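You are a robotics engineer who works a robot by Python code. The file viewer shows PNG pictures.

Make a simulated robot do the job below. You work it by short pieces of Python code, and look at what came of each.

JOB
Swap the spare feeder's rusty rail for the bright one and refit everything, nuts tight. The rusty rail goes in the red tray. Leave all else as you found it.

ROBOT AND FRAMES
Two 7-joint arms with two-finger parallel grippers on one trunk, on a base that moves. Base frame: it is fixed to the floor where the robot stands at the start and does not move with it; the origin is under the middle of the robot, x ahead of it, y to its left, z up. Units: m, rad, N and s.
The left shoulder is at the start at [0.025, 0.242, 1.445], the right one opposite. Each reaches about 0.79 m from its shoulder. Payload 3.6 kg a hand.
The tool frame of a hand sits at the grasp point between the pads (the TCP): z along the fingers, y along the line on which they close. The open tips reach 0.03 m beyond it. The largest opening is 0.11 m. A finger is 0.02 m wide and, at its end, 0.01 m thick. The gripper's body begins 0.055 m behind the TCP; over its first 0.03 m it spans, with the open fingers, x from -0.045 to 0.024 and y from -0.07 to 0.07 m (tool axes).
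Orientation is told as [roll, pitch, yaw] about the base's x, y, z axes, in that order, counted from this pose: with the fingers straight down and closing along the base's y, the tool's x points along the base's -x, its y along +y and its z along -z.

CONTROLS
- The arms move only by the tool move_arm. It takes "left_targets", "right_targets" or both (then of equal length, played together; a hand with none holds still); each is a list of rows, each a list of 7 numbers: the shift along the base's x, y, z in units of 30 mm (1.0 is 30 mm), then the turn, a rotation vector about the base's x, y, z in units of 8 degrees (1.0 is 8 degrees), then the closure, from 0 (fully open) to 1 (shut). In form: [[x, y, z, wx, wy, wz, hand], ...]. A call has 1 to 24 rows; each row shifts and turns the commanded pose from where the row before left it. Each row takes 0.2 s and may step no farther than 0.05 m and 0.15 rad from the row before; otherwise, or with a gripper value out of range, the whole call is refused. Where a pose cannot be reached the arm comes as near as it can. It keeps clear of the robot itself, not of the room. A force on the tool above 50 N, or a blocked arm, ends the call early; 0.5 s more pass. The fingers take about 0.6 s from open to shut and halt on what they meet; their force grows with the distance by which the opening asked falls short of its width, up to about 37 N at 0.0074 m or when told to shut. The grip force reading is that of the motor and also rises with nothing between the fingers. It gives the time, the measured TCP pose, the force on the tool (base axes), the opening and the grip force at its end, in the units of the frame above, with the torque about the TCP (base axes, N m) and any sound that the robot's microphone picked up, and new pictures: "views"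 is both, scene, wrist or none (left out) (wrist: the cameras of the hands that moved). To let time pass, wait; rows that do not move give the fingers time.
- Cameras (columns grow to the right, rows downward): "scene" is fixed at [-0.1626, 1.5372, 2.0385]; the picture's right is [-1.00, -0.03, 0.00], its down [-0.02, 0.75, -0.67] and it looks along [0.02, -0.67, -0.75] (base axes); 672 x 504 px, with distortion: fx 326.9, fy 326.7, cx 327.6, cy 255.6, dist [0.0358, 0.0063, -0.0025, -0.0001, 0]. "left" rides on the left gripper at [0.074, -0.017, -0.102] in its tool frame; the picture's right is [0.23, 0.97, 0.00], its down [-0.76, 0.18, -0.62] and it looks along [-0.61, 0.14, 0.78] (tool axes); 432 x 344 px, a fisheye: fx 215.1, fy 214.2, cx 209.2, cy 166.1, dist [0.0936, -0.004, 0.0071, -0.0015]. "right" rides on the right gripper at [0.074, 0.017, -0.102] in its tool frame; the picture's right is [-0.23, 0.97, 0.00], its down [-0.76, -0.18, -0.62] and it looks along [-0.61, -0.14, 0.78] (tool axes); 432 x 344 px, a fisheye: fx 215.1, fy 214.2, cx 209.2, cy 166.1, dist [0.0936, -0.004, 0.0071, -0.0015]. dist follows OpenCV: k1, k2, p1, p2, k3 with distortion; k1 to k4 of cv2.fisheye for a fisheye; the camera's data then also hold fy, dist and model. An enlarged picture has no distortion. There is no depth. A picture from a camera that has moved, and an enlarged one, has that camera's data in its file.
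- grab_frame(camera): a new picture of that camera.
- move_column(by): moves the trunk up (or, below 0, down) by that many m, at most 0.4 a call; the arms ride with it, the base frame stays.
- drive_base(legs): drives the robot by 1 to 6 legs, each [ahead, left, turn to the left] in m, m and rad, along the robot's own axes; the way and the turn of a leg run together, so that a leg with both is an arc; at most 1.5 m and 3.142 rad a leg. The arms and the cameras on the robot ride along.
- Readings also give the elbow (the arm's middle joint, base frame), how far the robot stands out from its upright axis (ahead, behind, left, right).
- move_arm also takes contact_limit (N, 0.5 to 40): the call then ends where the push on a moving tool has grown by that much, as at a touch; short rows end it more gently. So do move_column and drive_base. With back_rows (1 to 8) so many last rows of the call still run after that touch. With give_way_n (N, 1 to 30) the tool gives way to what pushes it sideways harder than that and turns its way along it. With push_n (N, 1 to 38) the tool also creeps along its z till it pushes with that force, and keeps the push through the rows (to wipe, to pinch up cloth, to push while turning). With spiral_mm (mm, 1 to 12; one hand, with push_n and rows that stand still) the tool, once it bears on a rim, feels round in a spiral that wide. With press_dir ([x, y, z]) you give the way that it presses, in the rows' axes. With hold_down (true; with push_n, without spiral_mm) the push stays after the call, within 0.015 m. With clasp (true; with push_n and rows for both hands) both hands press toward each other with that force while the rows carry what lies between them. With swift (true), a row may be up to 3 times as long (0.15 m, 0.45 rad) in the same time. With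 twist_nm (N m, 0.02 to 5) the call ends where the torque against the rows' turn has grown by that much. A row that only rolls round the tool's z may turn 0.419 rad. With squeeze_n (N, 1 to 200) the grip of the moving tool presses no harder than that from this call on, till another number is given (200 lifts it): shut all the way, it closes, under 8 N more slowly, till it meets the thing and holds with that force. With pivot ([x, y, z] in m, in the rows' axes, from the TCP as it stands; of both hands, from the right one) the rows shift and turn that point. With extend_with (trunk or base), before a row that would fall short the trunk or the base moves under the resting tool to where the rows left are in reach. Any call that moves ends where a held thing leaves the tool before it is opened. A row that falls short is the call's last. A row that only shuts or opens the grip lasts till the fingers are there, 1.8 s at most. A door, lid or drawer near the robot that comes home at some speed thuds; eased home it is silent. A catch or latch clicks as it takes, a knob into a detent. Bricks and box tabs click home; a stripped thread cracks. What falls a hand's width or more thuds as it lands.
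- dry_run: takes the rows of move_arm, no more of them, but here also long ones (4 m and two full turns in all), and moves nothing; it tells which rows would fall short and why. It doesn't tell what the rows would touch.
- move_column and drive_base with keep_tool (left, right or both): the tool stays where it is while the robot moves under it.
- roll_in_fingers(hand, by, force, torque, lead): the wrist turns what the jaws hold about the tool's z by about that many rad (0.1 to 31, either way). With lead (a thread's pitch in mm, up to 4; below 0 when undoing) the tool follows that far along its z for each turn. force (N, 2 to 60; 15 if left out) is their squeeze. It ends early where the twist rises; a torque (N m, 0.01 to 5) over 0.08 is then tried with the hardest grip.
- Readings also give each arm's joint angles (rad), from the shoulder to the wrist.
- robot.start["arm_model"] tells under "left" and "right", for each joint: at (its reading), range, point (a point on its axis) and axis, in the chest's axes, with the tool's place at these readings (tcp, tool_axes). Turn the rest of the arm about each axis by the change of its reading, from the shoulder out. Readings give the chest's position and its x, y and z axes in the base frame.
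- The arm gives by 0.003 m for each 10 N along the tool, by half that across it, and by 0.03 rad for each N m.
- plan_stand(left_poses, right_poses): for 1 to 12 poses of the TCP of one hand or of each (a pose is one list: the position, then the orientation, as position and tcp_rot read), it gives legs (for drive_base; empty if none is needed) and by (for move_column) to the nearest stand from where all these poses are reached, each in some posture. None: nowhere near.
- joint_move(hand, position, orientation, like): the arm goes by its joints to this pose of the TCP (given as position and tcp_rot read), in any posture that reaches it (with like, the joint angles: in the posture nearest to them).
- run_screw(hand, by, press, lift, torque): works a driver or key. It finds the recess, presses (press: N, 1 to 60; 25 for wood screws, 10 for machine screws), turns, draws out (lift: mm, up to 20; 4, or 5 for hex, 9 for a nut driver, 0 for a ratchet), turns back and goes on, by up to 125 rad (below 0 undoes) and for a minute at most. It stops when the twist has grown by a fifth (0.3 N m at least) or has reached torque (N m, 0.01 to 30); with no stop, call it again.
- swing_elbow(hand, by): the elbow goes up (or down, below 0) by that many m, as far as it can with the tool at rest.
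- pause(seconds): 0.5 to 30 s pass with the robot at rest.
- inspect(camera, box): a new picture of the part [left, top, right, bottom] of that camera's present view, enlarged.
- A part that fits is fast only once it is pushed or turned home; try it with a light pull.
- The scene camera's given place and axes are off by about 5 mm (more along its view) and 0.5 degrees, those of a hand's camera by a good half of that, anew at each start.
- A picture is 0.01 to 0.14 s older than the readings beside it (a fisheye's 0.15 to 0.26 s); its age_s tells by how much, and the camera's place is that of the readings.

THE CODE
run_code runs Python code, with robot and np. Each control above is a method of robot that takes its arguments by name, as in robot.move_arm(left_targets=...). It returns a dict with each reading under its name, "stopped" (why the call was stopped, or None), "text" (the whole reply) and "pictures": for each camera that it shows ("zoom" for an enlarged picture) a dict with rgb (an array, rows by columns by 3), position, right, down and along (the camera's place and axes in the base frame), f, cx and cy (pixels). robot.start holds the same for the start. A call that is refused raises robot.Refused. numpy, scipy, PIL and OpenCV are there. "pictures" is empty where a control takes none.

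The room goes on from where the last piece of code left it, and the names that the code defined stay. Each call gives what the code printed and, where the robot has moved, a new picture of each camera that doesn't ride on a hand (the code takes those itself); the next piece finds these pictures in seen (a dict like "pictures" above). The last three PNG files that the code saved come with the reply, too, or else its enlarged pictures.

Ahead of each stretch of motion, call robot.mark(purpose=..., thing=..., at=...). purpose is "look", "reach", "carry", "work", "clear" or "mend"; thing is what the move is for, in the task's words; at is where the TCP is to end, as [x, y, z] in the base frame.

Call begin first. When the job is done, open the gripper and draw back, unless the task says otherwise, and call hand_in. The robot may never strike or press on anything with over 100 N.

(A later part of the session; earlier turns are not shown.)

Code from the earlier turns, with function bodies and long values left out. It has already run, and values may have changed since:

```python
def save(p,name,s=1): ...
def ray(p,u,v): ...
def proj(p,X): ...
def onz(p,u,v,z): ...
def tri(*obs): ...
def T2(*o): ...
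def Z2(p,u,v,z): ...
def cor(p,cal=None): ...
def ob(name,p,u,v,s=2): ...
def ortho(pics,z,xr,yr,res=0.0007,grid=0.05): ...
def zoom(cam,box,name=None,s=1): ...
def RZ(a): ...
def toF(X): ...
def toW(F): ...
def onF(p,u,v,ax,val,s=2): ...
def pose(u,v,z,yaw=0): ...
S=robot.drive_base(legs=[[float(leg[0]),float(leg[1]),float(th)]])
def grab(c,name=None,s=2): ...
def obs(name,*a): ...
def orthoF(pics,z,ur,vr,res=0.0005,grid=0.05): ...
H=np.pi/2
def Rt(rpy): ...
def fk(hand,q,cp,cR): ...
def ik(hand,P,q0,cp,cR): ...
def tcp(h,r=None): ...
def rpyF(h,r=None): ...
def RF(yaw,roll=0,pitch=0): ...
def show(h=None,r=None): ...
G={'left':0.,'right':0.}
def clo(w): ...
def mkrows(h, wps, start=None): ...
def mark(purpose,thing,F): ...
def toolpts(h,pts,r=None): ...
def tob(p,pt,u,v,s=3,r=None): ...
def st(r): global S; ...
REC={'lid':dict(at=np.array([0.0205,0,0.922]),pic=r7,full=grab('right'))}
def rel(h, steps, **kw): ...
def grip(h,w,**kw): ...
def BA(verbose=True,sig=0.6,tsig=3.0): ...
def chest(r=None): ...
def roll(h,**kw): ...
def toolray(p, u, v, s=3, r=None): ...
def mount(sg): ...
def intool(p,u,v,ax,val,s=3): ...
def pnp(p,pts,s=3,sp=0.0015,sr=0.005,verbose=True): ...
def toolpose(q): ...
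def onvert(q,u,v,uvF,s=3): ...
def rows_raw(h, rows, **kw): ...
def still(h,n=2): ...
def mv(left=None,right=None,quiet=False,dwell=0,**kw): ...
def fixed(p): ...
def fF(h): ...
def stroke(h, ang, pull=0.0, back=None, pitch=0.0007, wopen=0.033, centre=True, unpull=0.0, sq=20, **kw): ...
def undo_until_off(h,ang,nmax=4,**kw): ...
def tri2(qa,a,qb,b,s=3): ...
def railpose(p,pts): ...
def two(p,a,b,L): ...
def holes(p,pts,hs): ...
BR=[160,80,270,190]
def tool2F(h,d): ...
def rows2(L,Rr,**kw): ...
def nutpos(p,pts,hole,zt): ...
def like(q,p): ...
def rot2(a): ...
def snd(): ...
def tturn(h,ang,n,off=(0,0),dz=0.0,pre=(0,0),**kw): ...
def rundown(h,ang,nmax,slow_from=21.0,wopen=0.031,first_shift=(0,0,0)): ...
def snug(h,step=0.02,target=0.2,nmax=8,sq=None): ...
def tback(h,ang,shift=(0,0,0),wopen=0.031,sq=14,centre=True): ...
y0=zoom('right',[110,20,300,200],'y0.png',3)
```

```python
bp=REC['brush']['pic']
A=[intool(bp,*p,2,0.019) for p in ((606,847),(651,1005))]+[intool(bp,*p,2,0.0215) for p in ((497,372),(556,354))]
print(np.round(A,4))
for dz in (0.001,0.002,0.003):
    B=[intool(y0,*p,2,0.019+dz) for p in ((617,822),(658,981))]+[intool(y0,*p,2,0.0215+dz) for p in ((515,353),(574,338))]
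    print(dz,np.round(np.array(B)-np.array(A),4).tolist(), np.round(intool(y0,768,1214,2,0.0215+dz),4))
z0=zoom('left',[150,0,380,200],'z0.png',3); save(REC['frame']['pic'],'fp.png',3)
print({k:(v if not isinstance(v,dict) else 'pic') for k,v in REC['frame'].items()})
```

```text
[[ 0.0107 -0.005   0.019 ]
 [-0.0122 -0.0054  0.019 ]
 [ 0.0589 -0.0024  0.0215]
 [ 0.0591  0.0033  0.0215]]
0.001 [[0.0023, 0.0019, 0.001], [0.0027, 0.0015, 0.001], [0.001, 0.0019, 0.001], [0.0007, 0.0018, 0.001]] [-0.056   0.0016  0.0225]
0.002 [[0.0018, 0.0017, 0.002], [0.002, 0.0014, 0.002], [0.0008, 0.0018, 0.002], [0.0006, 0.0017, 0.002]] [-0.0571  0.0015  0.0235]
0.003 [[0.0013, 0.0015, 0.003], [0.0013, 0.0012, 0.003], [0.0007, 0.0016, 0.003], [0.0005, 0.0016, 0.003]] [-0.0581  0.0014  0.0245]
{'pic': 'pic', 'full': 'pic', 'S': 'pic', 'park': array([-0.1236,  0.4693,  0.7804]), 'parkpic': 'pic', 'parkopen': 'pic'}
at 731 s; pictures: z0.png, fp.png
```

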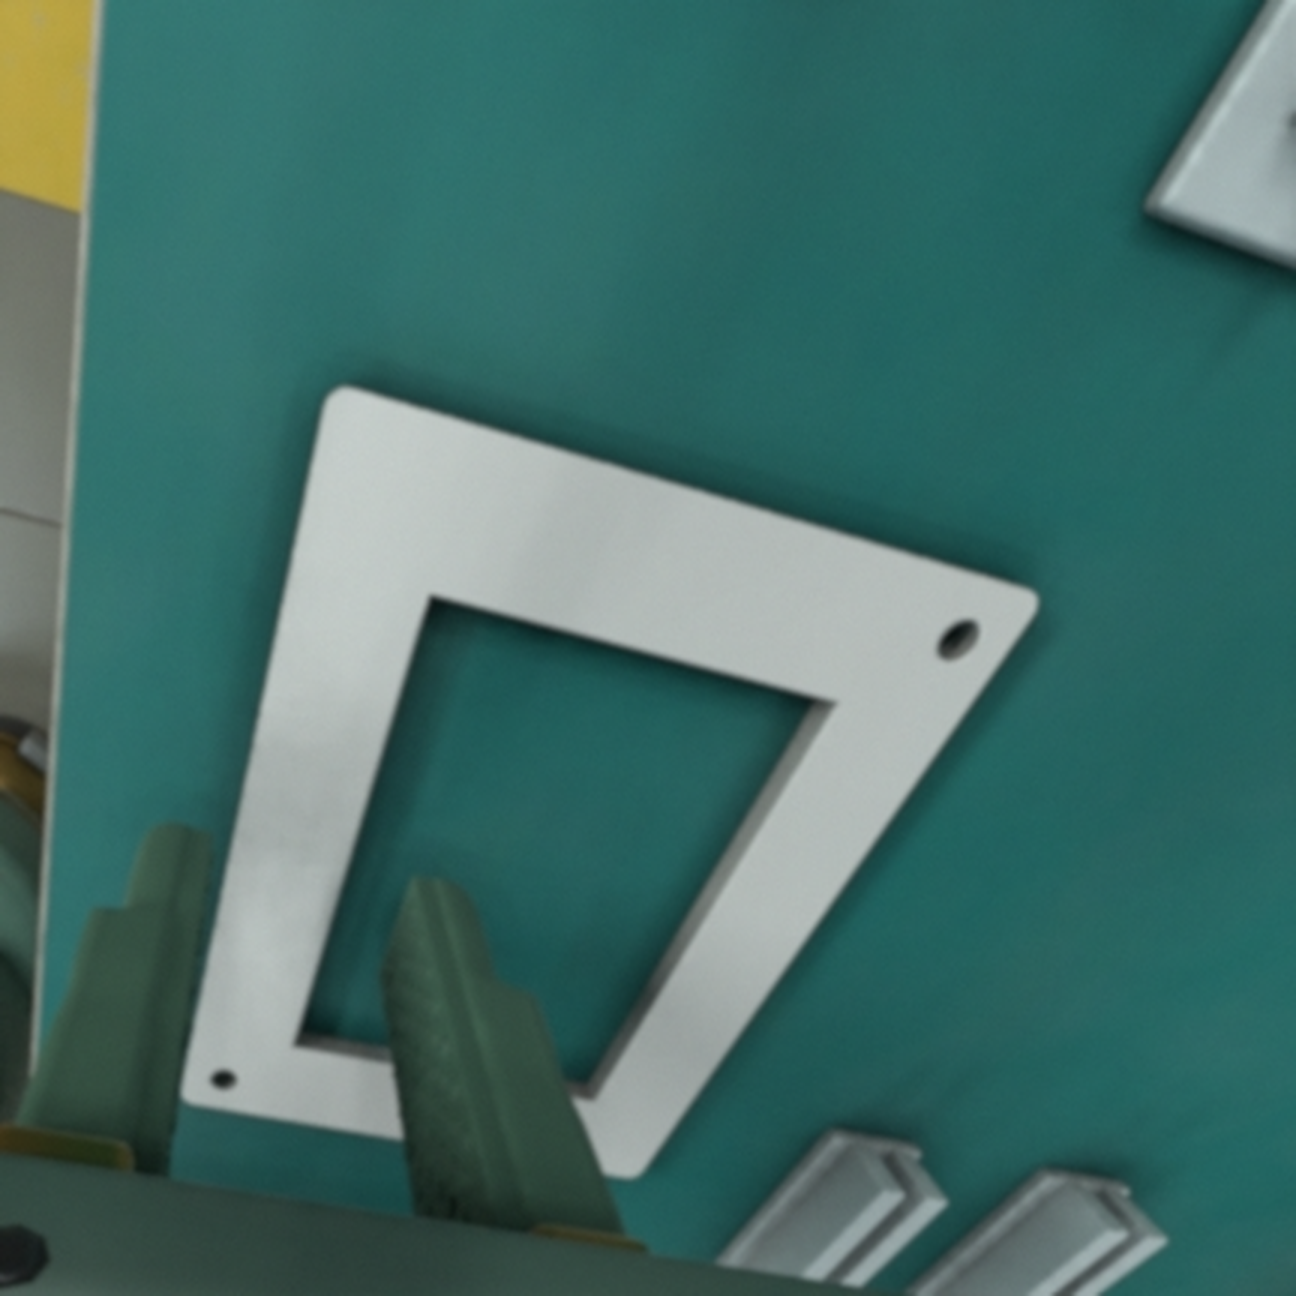

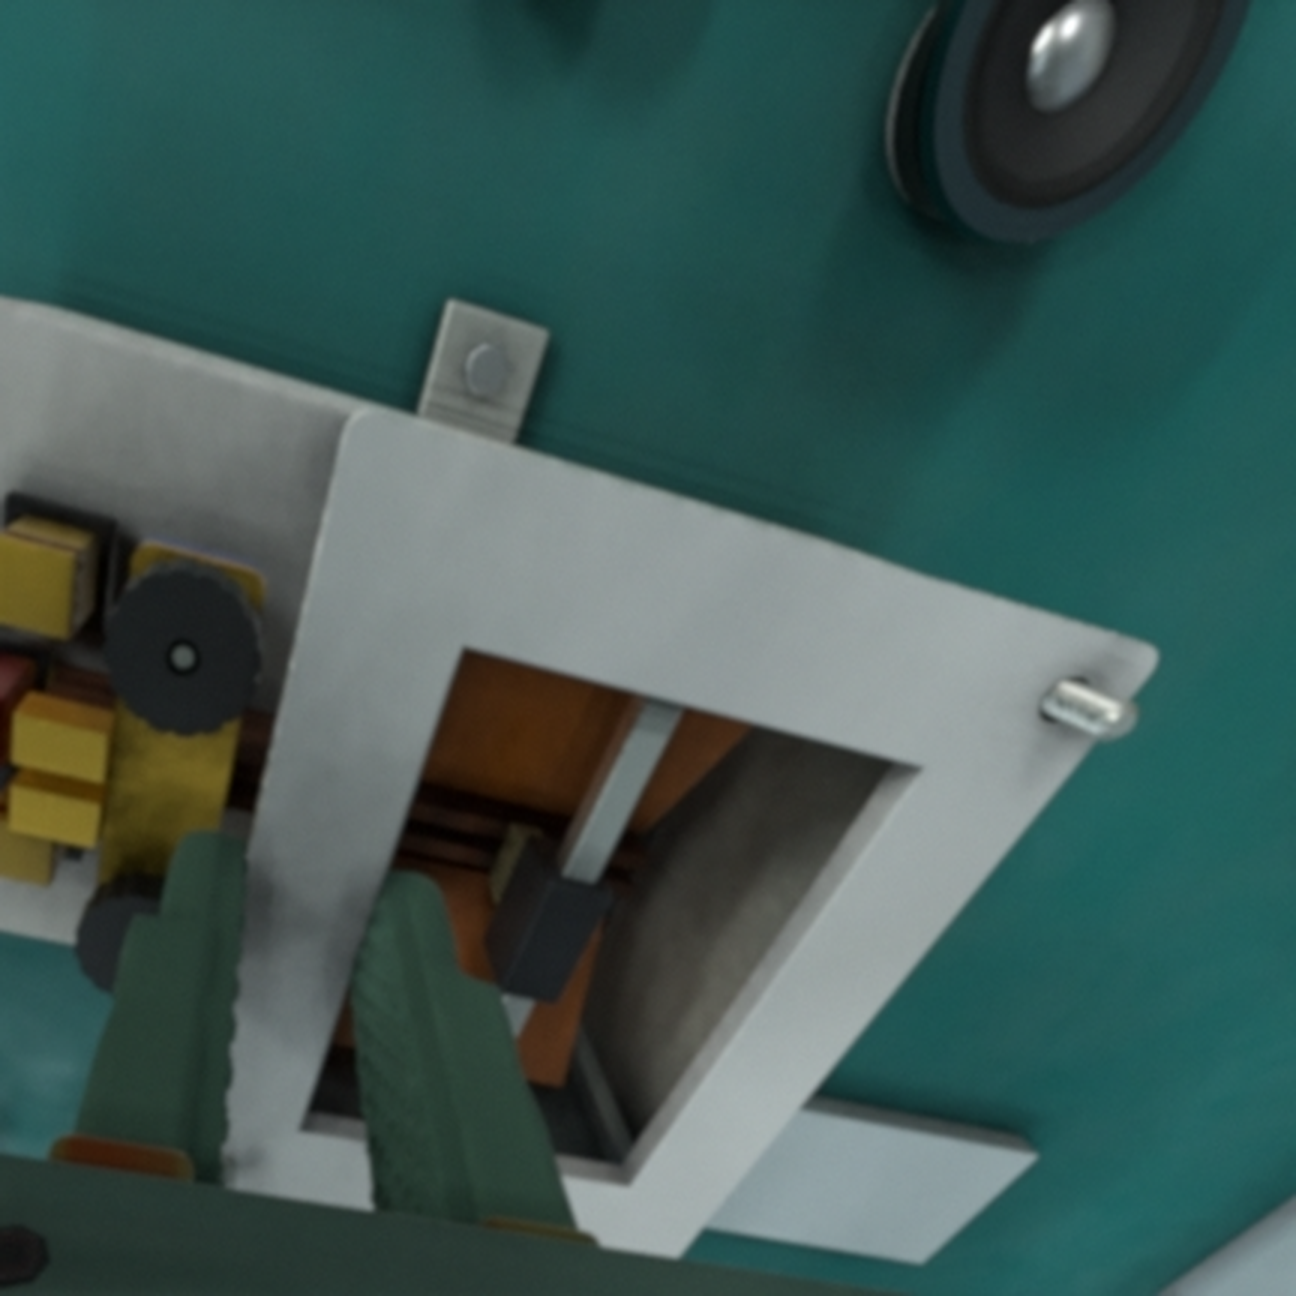

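```python
rows_raw('right',[(0.0015,0.0008,-0.003,0,0,0,clo(0.02)),(0,0,0,0,0,0,clo(0.02)),(0,0,0,0,0,0,1),(0,0,0,0,0,0,1),(0,0,0,0,0,0,1)],squeeze_n=25)
y1=zoom('right',[110,20,300,200],'y1.png',3)
if 0.009<S['right_width']<0.013 and np.linalg.norm(fF('right'))<6:
    mark('carry','brush',(0.019,-0.0005,0.8945))
    rel('right',[(0,0,0.02,0,None,4)],contact_limit=8)
    if not S['stopped']:
        mv(right=[(0.11,-0.235,0.89,None,None,0.03),(0.06,-0.15,0.975,None,None,0.035),(0.0195,-0.001,0.98,-H,None,0.035),(0.0195,-0.0005,0.94,None,None,0.02),(0.0195,-0.0005,0.917,None,None,0.012)],dwell=2)
        y2=zoom('right',[110,20,300,200],'y2.png',3)
```

```text
right F [ 0.1141 -0.2404  0.8121] rot [-0.002 -0.002 -1.571] w 0.0113 g 23.1 f [ 0.5 -1.3  1. ] tq [0.01, -0.03, 0.03] q [ 1.37  0.44 -1.85  1.09 -2.    1.28 -1.23]
  | right joints allow a turn about the tool's z of: [4.538, -1.745]
right F [ 0.1142 -0.2396  0.8321] rot [-0.002 -0.004 -1.571] w 0.0113 g 23.0 f [ 0.   0.6 -0.2] tq [-0.02, -0.03, 0.0] q [ 1.42  0.47 -1.86  1.16 -2.    1.31 -1.21]
  | right joints allow a turn about the tool's z of: [4.538, -1.745]
right F [0.0205 0.0018 0.9169] rot [ 0.005  0.003 -1.572] w 0.0113 g 23.1 f [-0.1 -0.4 -0.2] tq [-0.02, -0.01, 0.01] q [ 1.56  0.07 -1.83  1.41 -2.1   1.52 -0.65]
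  | right joints allow a turn about the tool's z of: [4.014, -2.443]
at 738 s; pictures: scene, y1.png, y2.png
```

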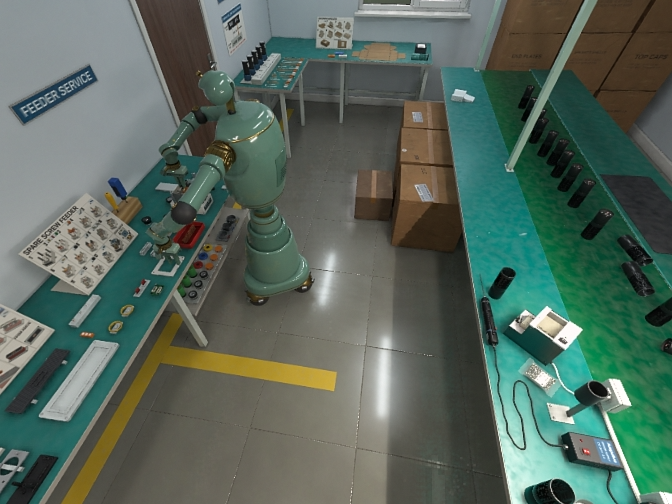

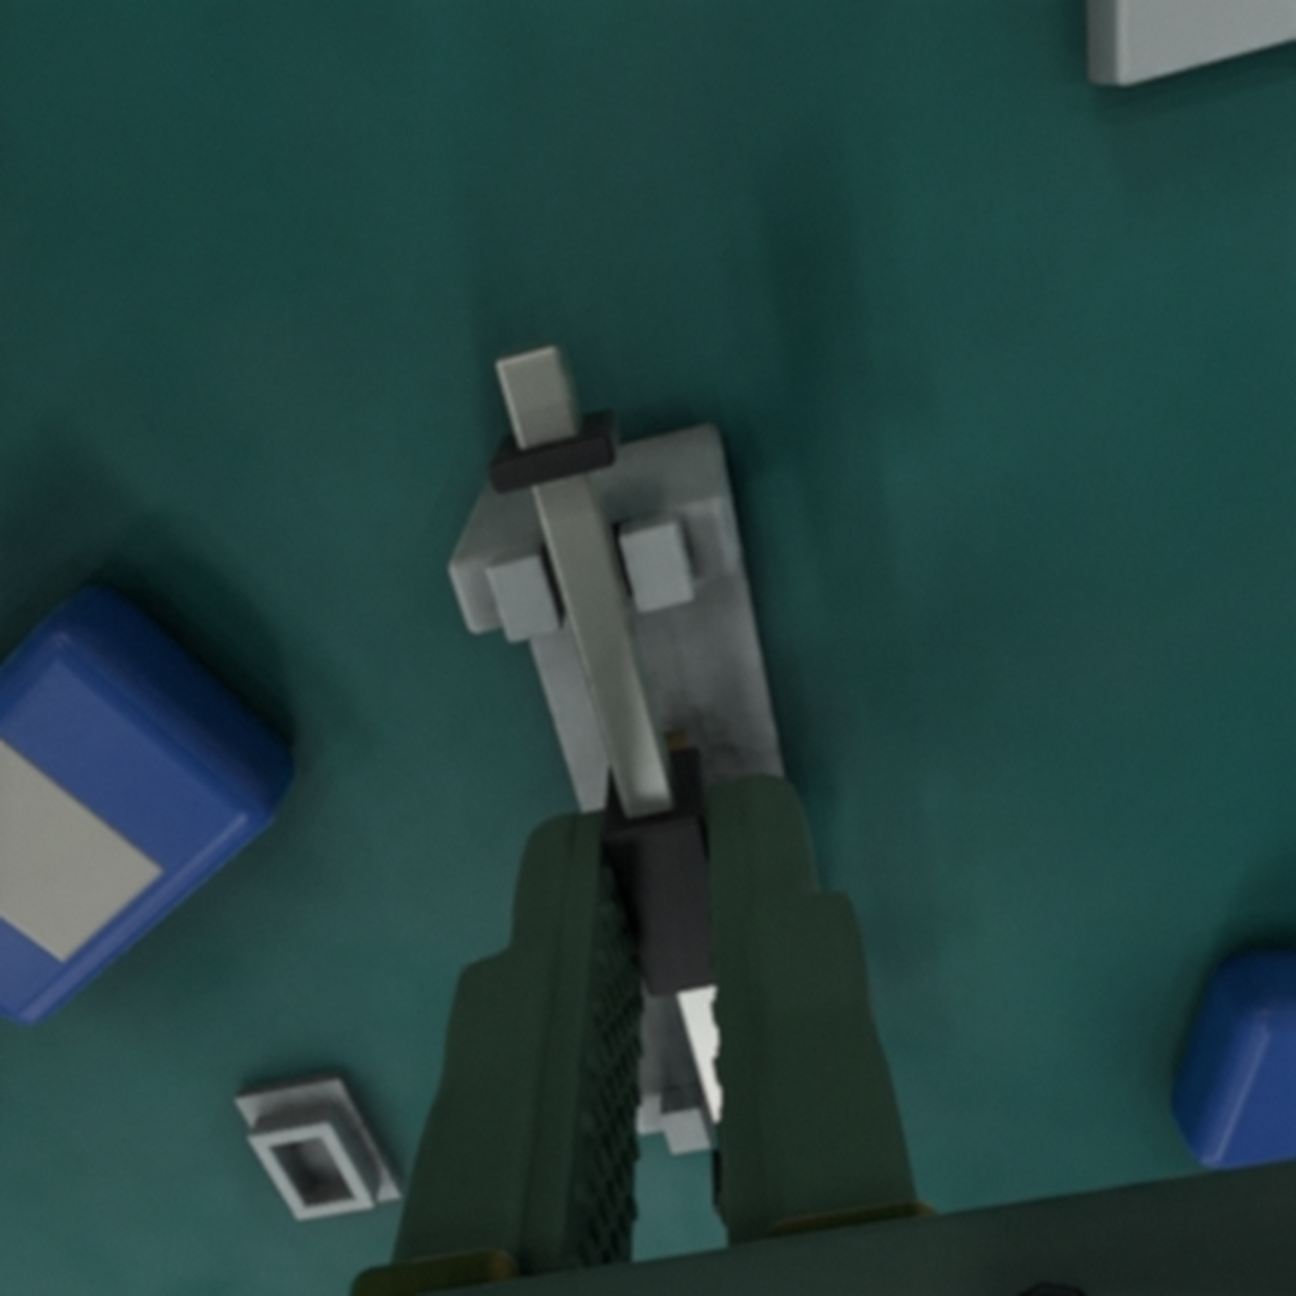

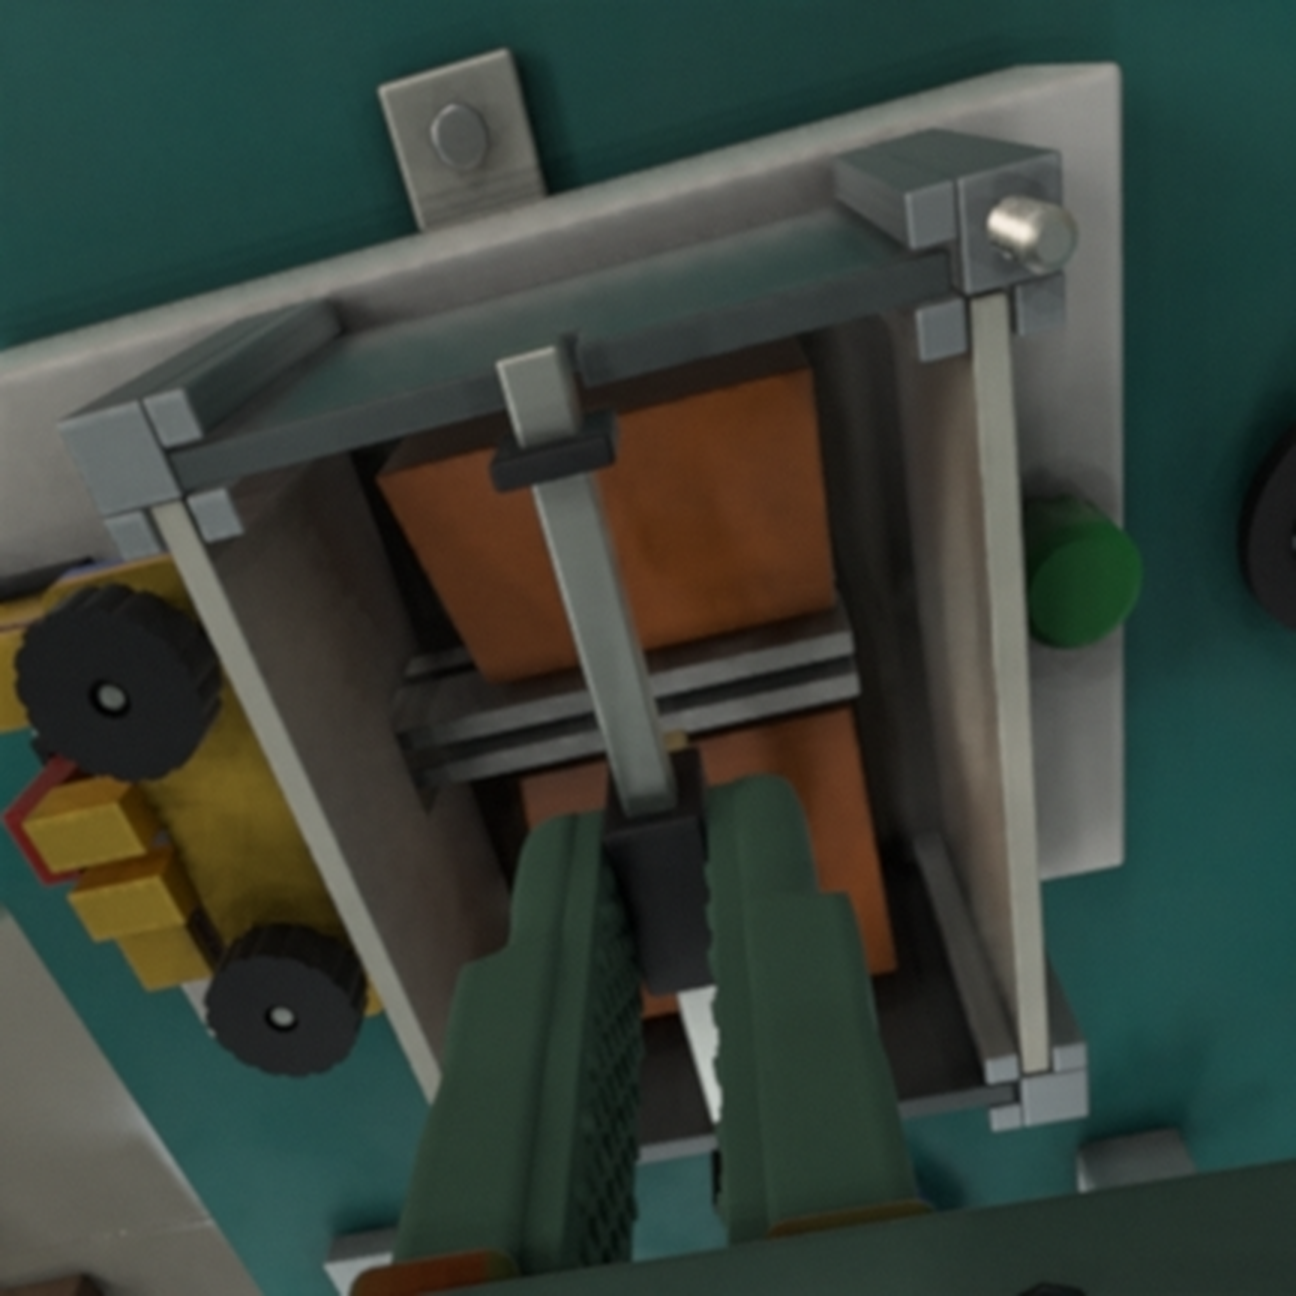

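```python
qb=pnp(bp,[('tabL',452,132),('btBL',1194,53),('studB',1153,279),('sL',57,771),('sR',257,1105),('pFLi',54,636),('pFLg',148,615)]); tb,eb=toolpose(qb); print(tb,eb)
qy=pnp(y2,[('tabL',459,136),('btBL',1120,64),('studB',1054,241),('sL',110,697),('sR',283,1016),('pFLi',123,561),('pFLg',207,542),('pFLo',61,424)]); ty,ey=toolpose(qy); print(ty,ey)
print('ref end',[np.round(onF(qb,*p,2,tb[2]-0.0215,3),4) for p in ((497,372),(556,354))],'far',np.round(onF(qb,679,1001,2,tb[2]-0.0215,3),4),'collar',[np.round(onF(qb,*p,2,tb[2]-0.019,3),4) for p in ((493,478),(611,447))])
print('now end',[np.round(onF(qy,*p,2,ty[2]-0.022,3),4) for p in ((498,361),(555,346))],'far',np.round(onF(qy,678,991,2,ty[2]-0.022,3),4),'collar',[np.round(onF(qy,*p,2,ty[2]-0.0195,3),4) for p in ((493,468),(611,438))])
print('notch ref',[np.round(onF(qb,*p,2,0.879,3),4) for p in ((497,421),(505,462),(577,400),(585,437))])
print('notch now',[np.round(onF(qy,*p,2,0.879,3),4) for p in ((578,350),(586,387))])
```

```text
pnp res [0.4 0.7 0.9 0.6 0.6 1.  0.6] d [-1.8  1.4 -1.6 -1.7 -0.7  0.2]
[ 0.018  -0.0001  0.8944] [-0.0034 -0.0073 -1.5699]
pnp res [0.4 0.5 0.5 0.3 0.5 1.1 0.4 1.1] d [-1.5  2.2 -0.3 -2.1  1.3  0.6]
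[ 0.0191 -0.0005  0.9178] [ 0.0063  0.0015 -1.5679]
ref end [array([0.0155, 0.0587, 0.8729]), array([0.0212, 0.0589, 0.8729])] far [ 0.0157 -0.0145  0.8729] collar [array([0.0128, 0.0507, 0.8754]), array([0.0243, 0.0509, 0.8754])]
now end [array([0.017 , 0.0592, 0.8958]), array([0.0224, 0.0592, 0.8958])] far [ 0.0172 -0.0134  0.8958] collar [array([0.0142, 0.0512, 0.8983]), array([0.0256, 0.0512, 0.8983])]
notch ref [array([0.0154, 0.0559, 0.879 ]), array([0.015 , 0.0526, 0.879 ]), array([0.0227, 0.056 , 0.879 ]), array([0.0226, 0.053 , 0.879 ])]
notch now [array([0.0227, 0.0561, 0.879 ]), array([0.0225, 0.0527, 0.879 ])]
at 738 s; pictures: none, as the robot has not moved
```

```python
rows_raw('right',[(-0.0005,-0.0004,-0.003,-0.0035,-0.002,-0.001,1)]*2+[(0,0,-0.002,0,0,0,1)]*11,contact_limit=3)
y3=zoom('right',[110,20,300,200],'y3.png',3)
```

```text
right F [ 0.0194 -0.0011  0.8959] rot [ 0.005 -0.003 -1.572] w 0.0113 g 22.8 f [-0.2 -0.2  0.1] tq [0.04, -0.04, -0.01] q [ 1.52  0.05 -1.86  1.38 -2.11  1.49 -0.64]
STOPPED stopped in row 11 (right hand): the force on the tool changed by as much as was asked; the commanded pose now lies on the row's line, as far along as the tool got
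  | right joints allow a turn about the tool's z of: [4.014, -2.443]
  | stopped in row 11 (right hand): the force on the tool changed by as much as was asked; the commanded pose now lies on the row's line, as far along as the tool got
at 741 s; pictures: scene, y3.png
```

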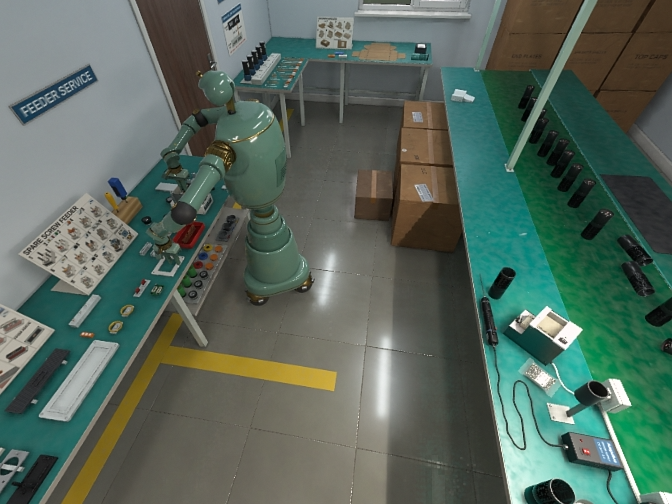

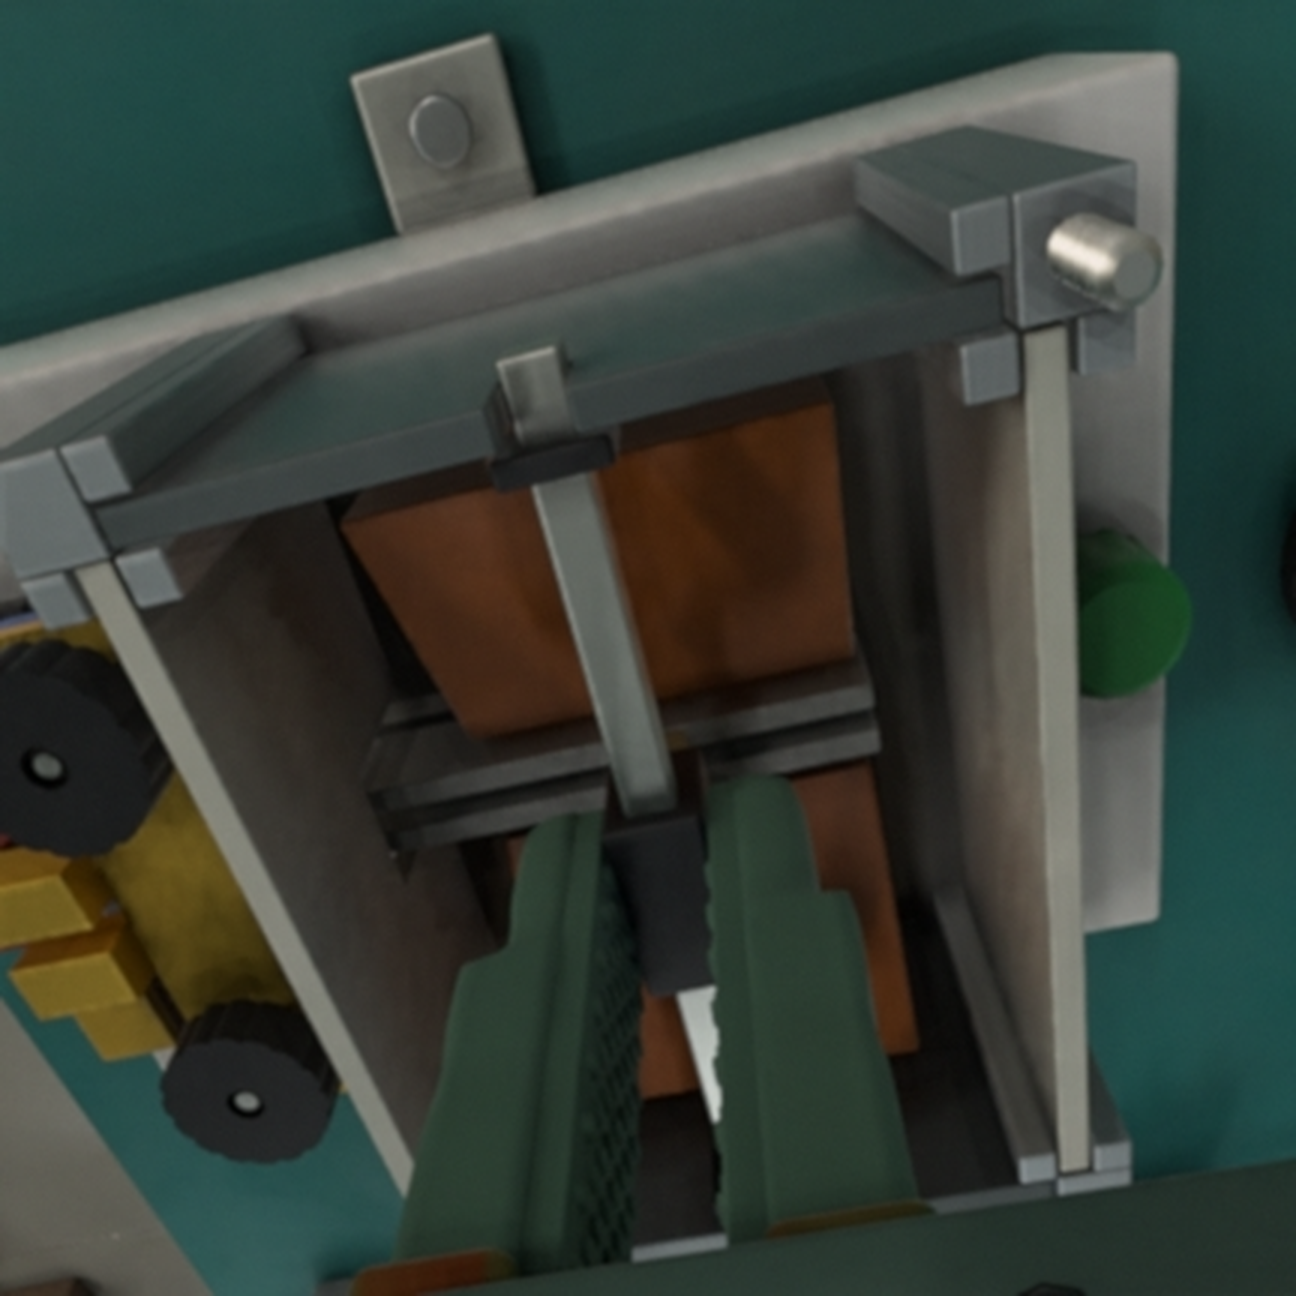

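```python
mark('clear','brush',(0.019,0,0.94))
grip('right',0.024)
y4=zoom('right',[110,20,300,200],'y4.png',3)
fp=REC['frame']['pic']
A=np.array([intool(fp,*p,2,0.0258) for p in ((464,647),(921,768),(302,1128),(627,1186))]); print(np.round(A,4))
for z in (0.049,0.050,0.051):
    B=np.array([intool(z0,*p,2,z) for p in ((430,596),(837,703),(294,1047),(592,1100))]); print(z,np.round(B-A,4)[:,:2].tolist())
print([np.round(intool(z0,*p,2,0.05),4) for p in ((958,640),(223,1079))])
```

```text
right F [ 0.0193 -0.0009  0.8959] rot [ 0.003 -0.003 -1.572] w 0.024 g 0.0 f [ 0.3  0.2 -0.2] tq [0.0, 0.04, 0.02] q [ 1.52  0.05 -1.86  1.38 -2.11  1.49 -0.64]
  | right joints allow a turn about the tool's z of: [4.014, -2.443]
[[ 0.0454  0.0114  0.0258]
 [ 0.045   0.0811  0.0258]
 [-0.0443  0.0111  0.0258]
 [-0.0451  0.0802  0.0258]]
0.049 [[0.0011, -0.002], [0.0016, -0.002], [0.0014, -0.0018], [0.0026, -0.0023]]
0.05 [[0.0009, -0.0018], [0.0014, -0.0014], [0.0006, -0.0016], [0.0019, -0.0016]]
0.051 [[0.0007, -0.0017], [0.0013, -0.0007], [-0.0001, -0.0014], [0.0011, -0.001]]
[array([0.0593, 0.0925, 0.05  ]), array([-0.056 , -0.0038,  0.05  ])]
at 742 s; pictures: scene, y4.png
```

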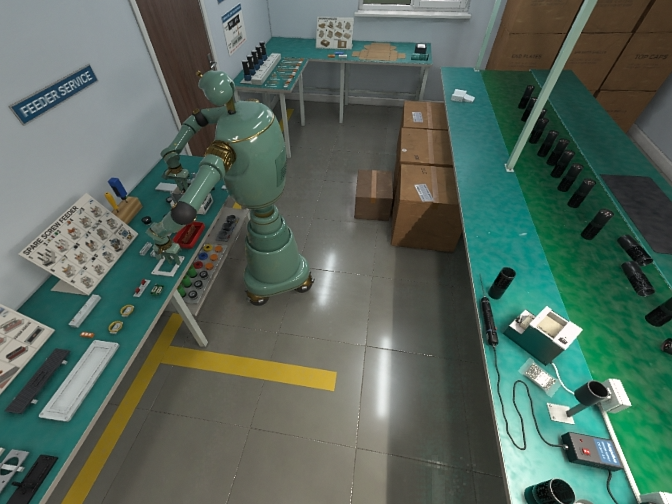

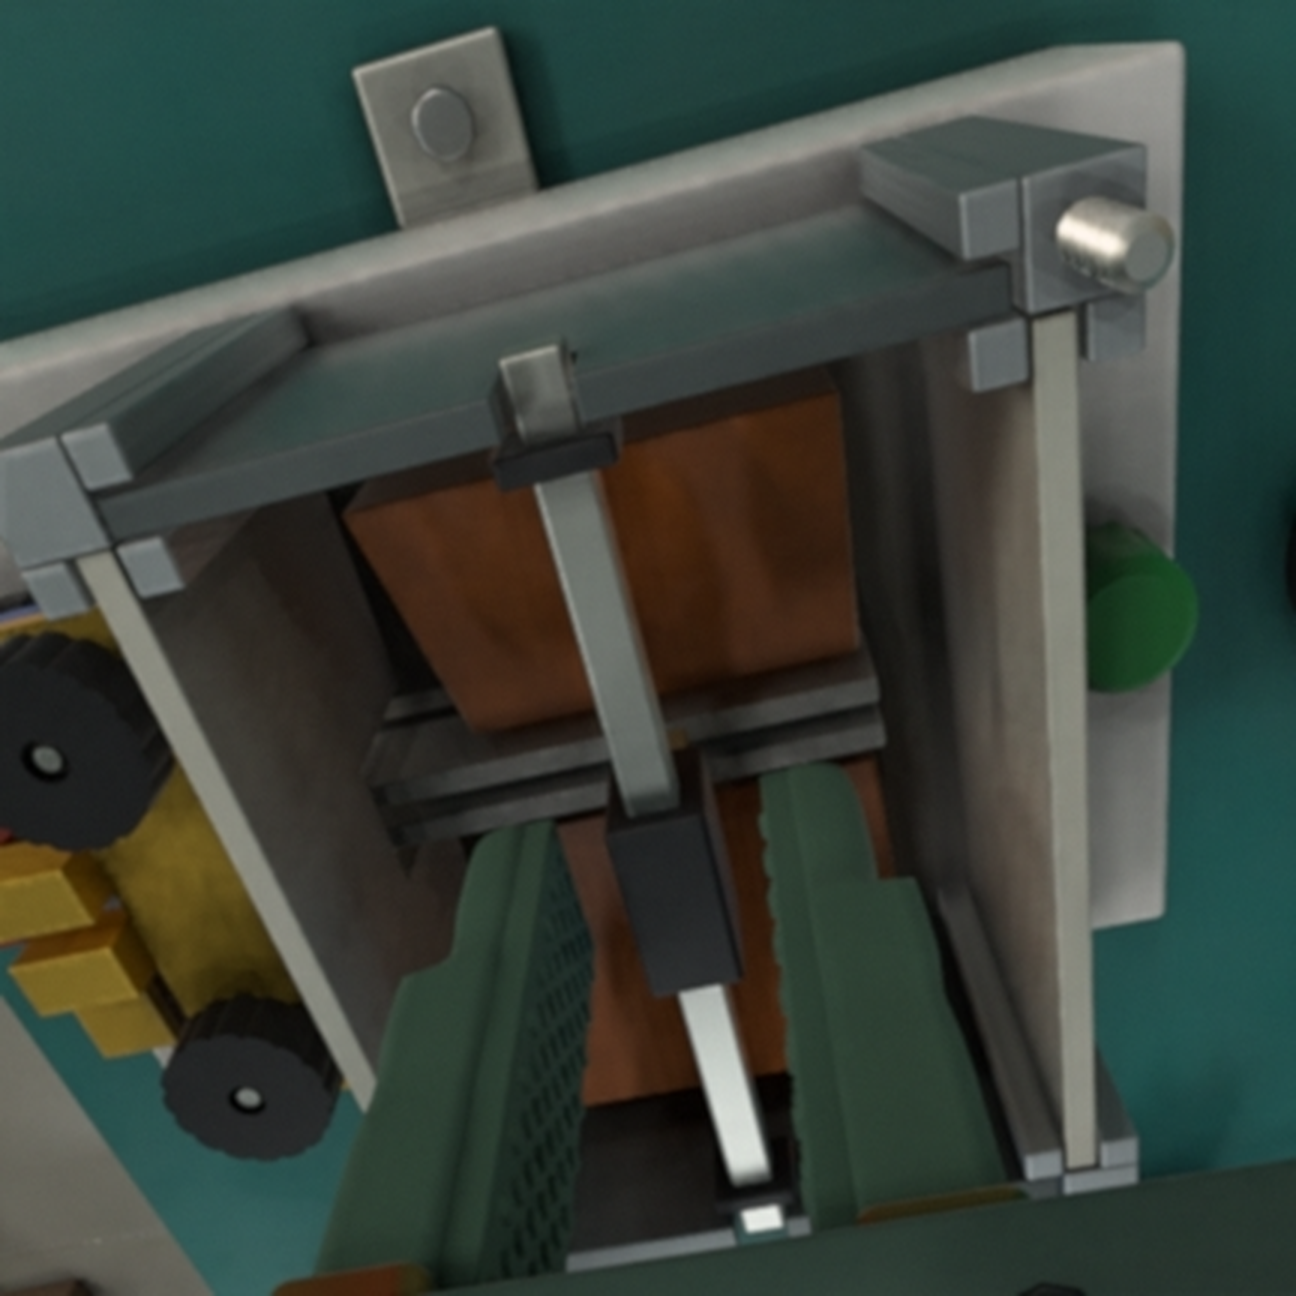

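```python
mark('reach','top frame',(-0.124,0.469,0.7808))
pl=tcp('left')[0]
mv(right=[(None,None,0.945,None,None,0.025),(-0.03,-0.12,0.94,-0.7,0.036,0.035),(-0.051,-0.175,0.86,0.0,None,0.035),(-0.051,-0.175,0.805,None,None,0.02)],
   left=[(pl[0]-0.0016,pl[1]+0.001,0.787,None,None,0.004)],dwell=2)
rel('left',[(0,0,0.7806-tcp('left')[0][2],0,None,4),(0,0,0,0,None,2)],contact_limit=2)
z1=zoom('left',[150,0,380,200],'z1.png',3)
t0=zoom('right',BR,'t0.png',3)
```

```text
left F [-0.1231  0.4695  0.7877] rot [ 0.002 -0.006 -1.573] w 0.0309 g 0.0 f [ 0.5  0.7 -0.1] tq [0.0, -0.02, 0.0] q [ 0.39  1.41 -1.02  1.7   1.54 -1.02 -0.96]
right F [-0.0516 -0.1743  0.805 ] rot [0.003 0.002 0.003] w 0.0357 g 0.0 f [-0.   0.1  0.2] tq [0.0, -0.02, -0.02] q [ 1.54  0.48 -2.24  1.82 -2.22  1.07 -1.93]
  | left joints allow a turn about the tool's z of: [1.92, -3.84]
  | right joints allow a turn about the tool's z of: [5.585, -1.222]
left F [-0.1242  0.4688  0.7795] rot [ 0.    -0.006 -1.573] w 0.0309 g 0.0 f [0.2 0.9 0.1] tq [-0.02, 0.01, -0.01] q [ 0.38  1.4  -1.02  1.68  1.53 -1.01 -0.96]
  | left joints allow a turn about the tool's z of: [1.92, -3.84]
at 747 s; pictures: scene, z1.png, t0.png
```

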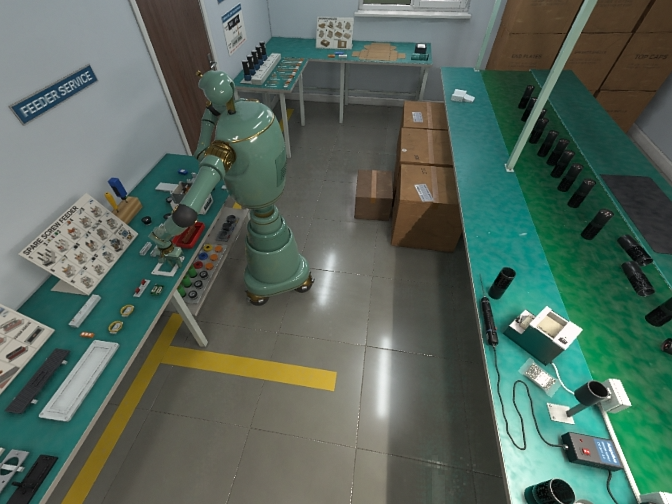

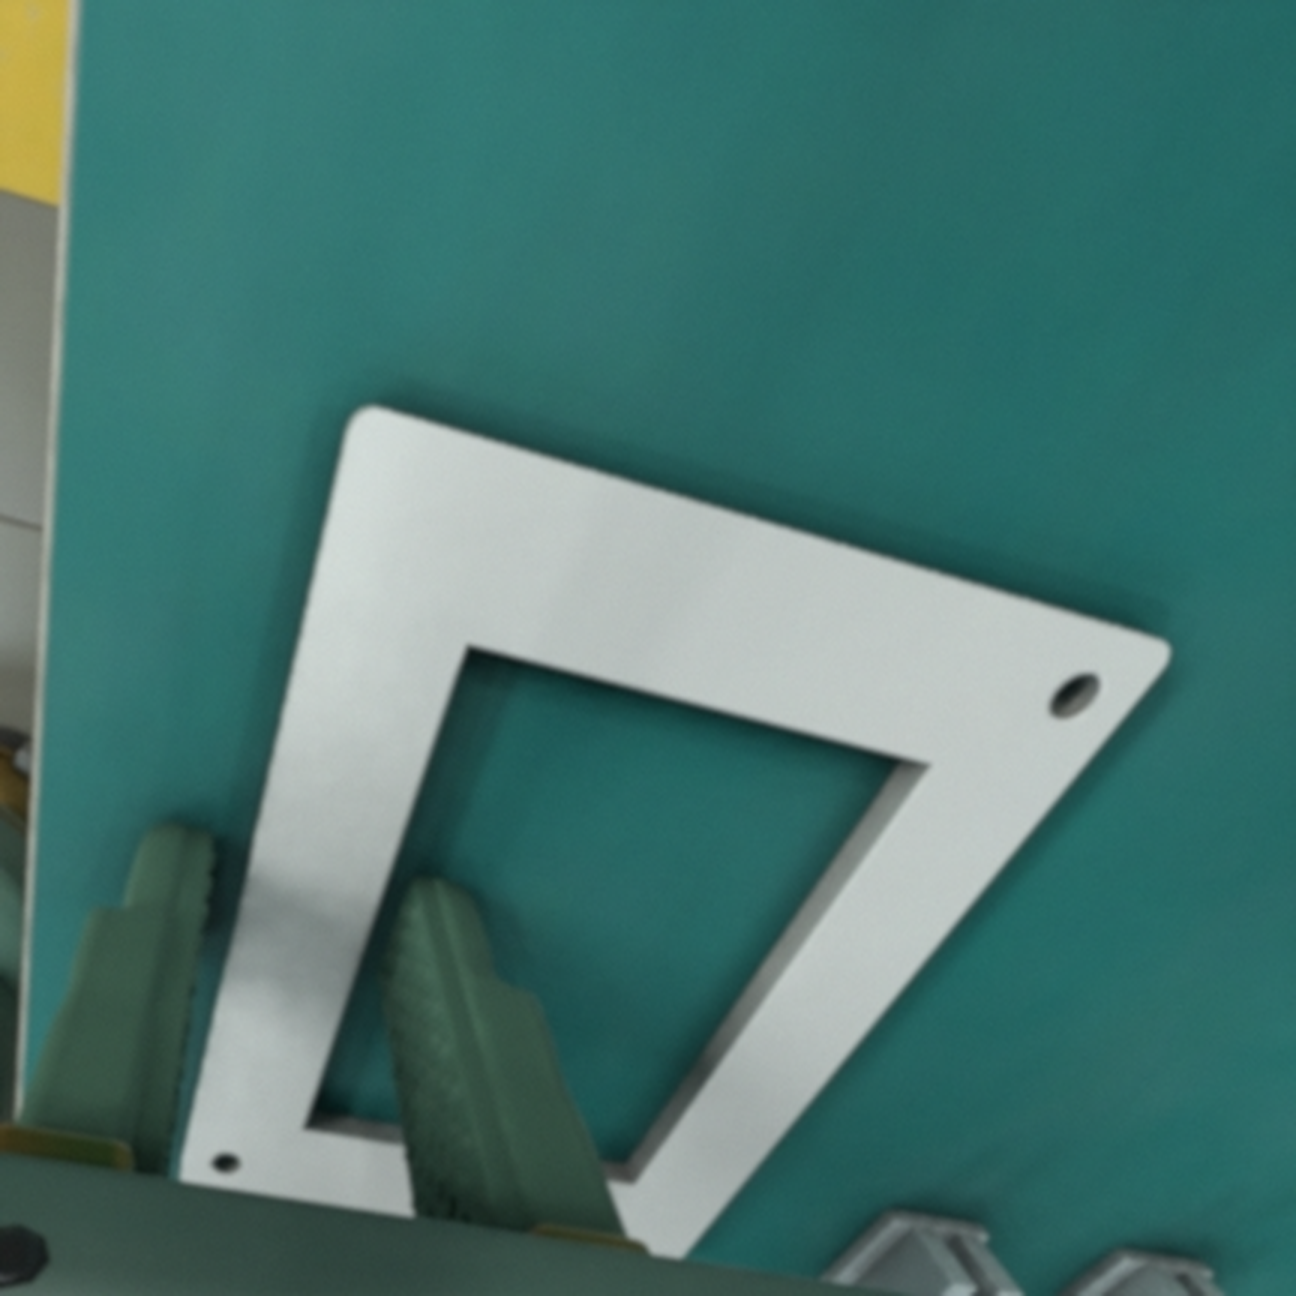

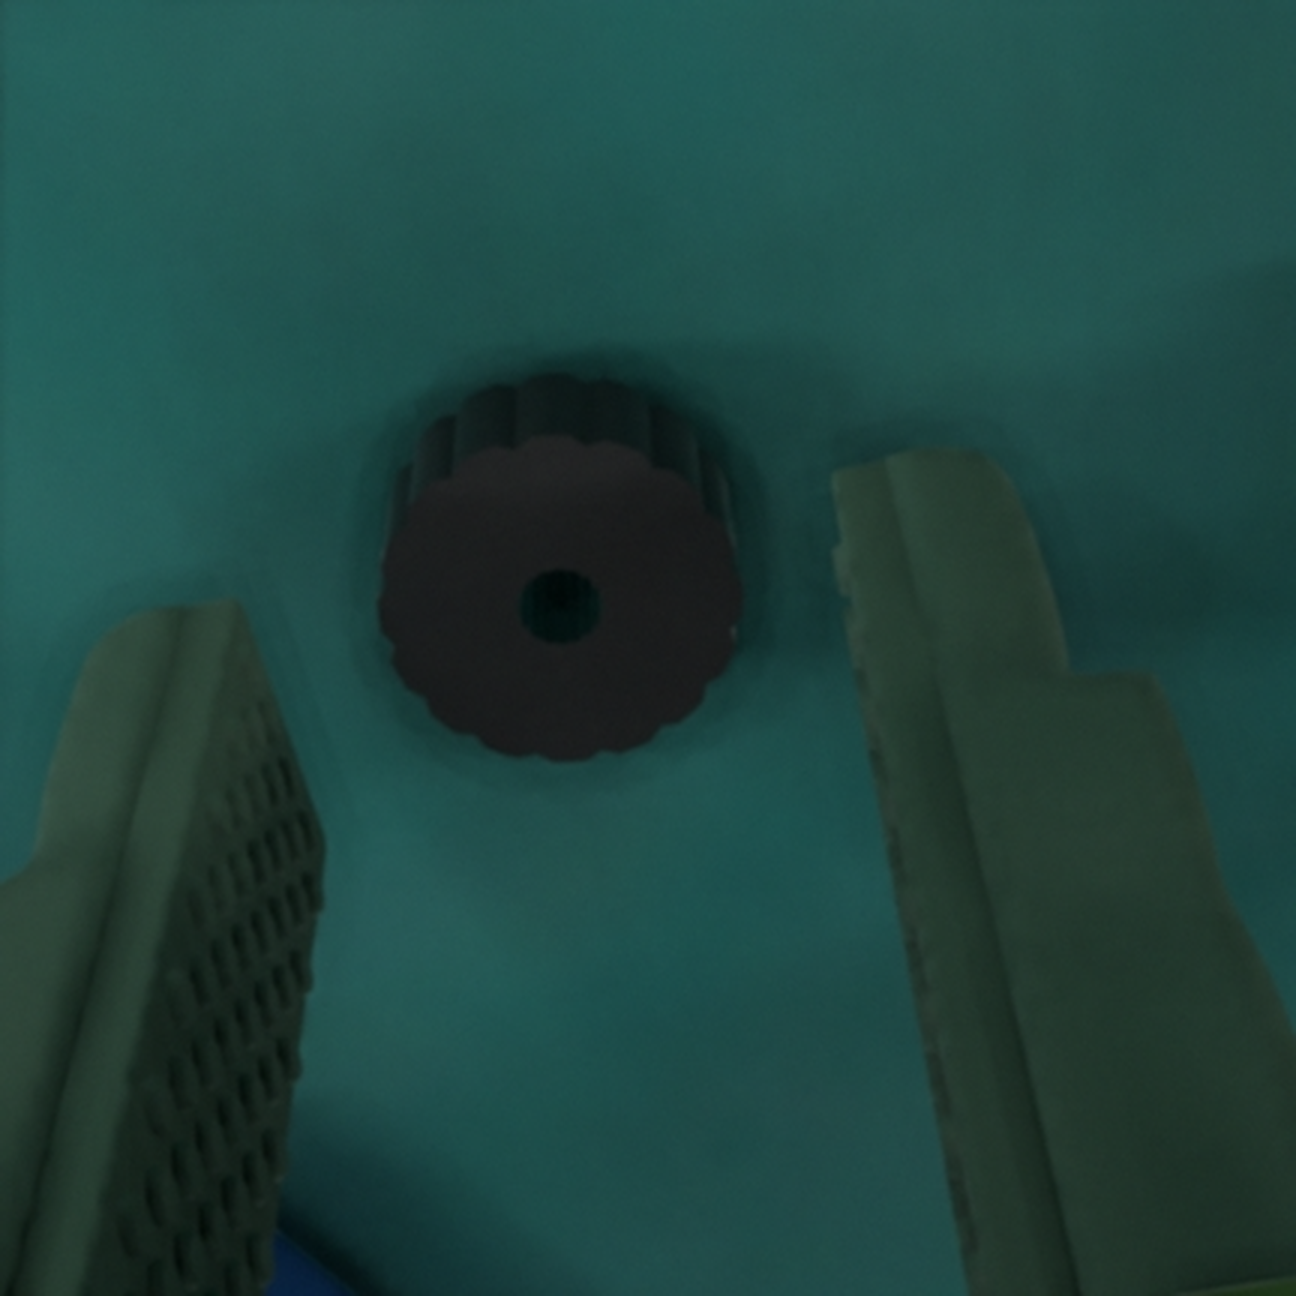

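```python
n=intool(t0,560,605,2,0.0416); print(n)
du,dv=-n[0],n[1]-0.0005; o=clo(0.034); ol=G['left']
rows2([(0.0004,0,0,0,0,0,ol),(0,0,0,0,0,0,ol),(0,0,0,0,0,0,ol),(0,0,0,0,0,0,clo(0.026))]+[(0,0,0,0,0,0,1)]*3,
      [(du,dv,-0.008,-0.002,-0.001,0,o),(0,0,-0.008,0,0,0,o),(0,0,-0.0055,0,0,0,o),(0,0,0,0,0,0,o)]+[(0,0,0,0,0,0,1)]*3,squeeze_n=30)
z2=zoom('left',[150,0,380,200],'z2.png',3)
t1=zoom('right',BR,'t1.png',3)
```

```text
[-0.0012 -0.0003  0.0416]
left F [-0.1227  0.4681  0.7808] rot [ 0.    -0.006 -1.573] w 0.0204 g 29.6 f [ 0.1 -0.1 -0.1] tq [0.07, -0.04, -0.04] q [ 0.38  1.39 -1.02  1.68  1.53 -1.02 -0.96]
right F [-0.0516 -0.1754  0.7858] rot [0.001 0.004 0.003] w 0.0233 g 29.5 f [-0.9  0.5  0.2] tq [0.03, -0.02, 0.02] q [ 1.49  0.46 -2.24  1.76 -2.23  1.04 -1.93]
  | left joints allow a turn about the tool's z of: [1.92, -3.84]
  | right joints allow a turn about the tool's z of: [5.585, -1.222]
at 749 s; pictures: scene, z2.png, t1.png
```

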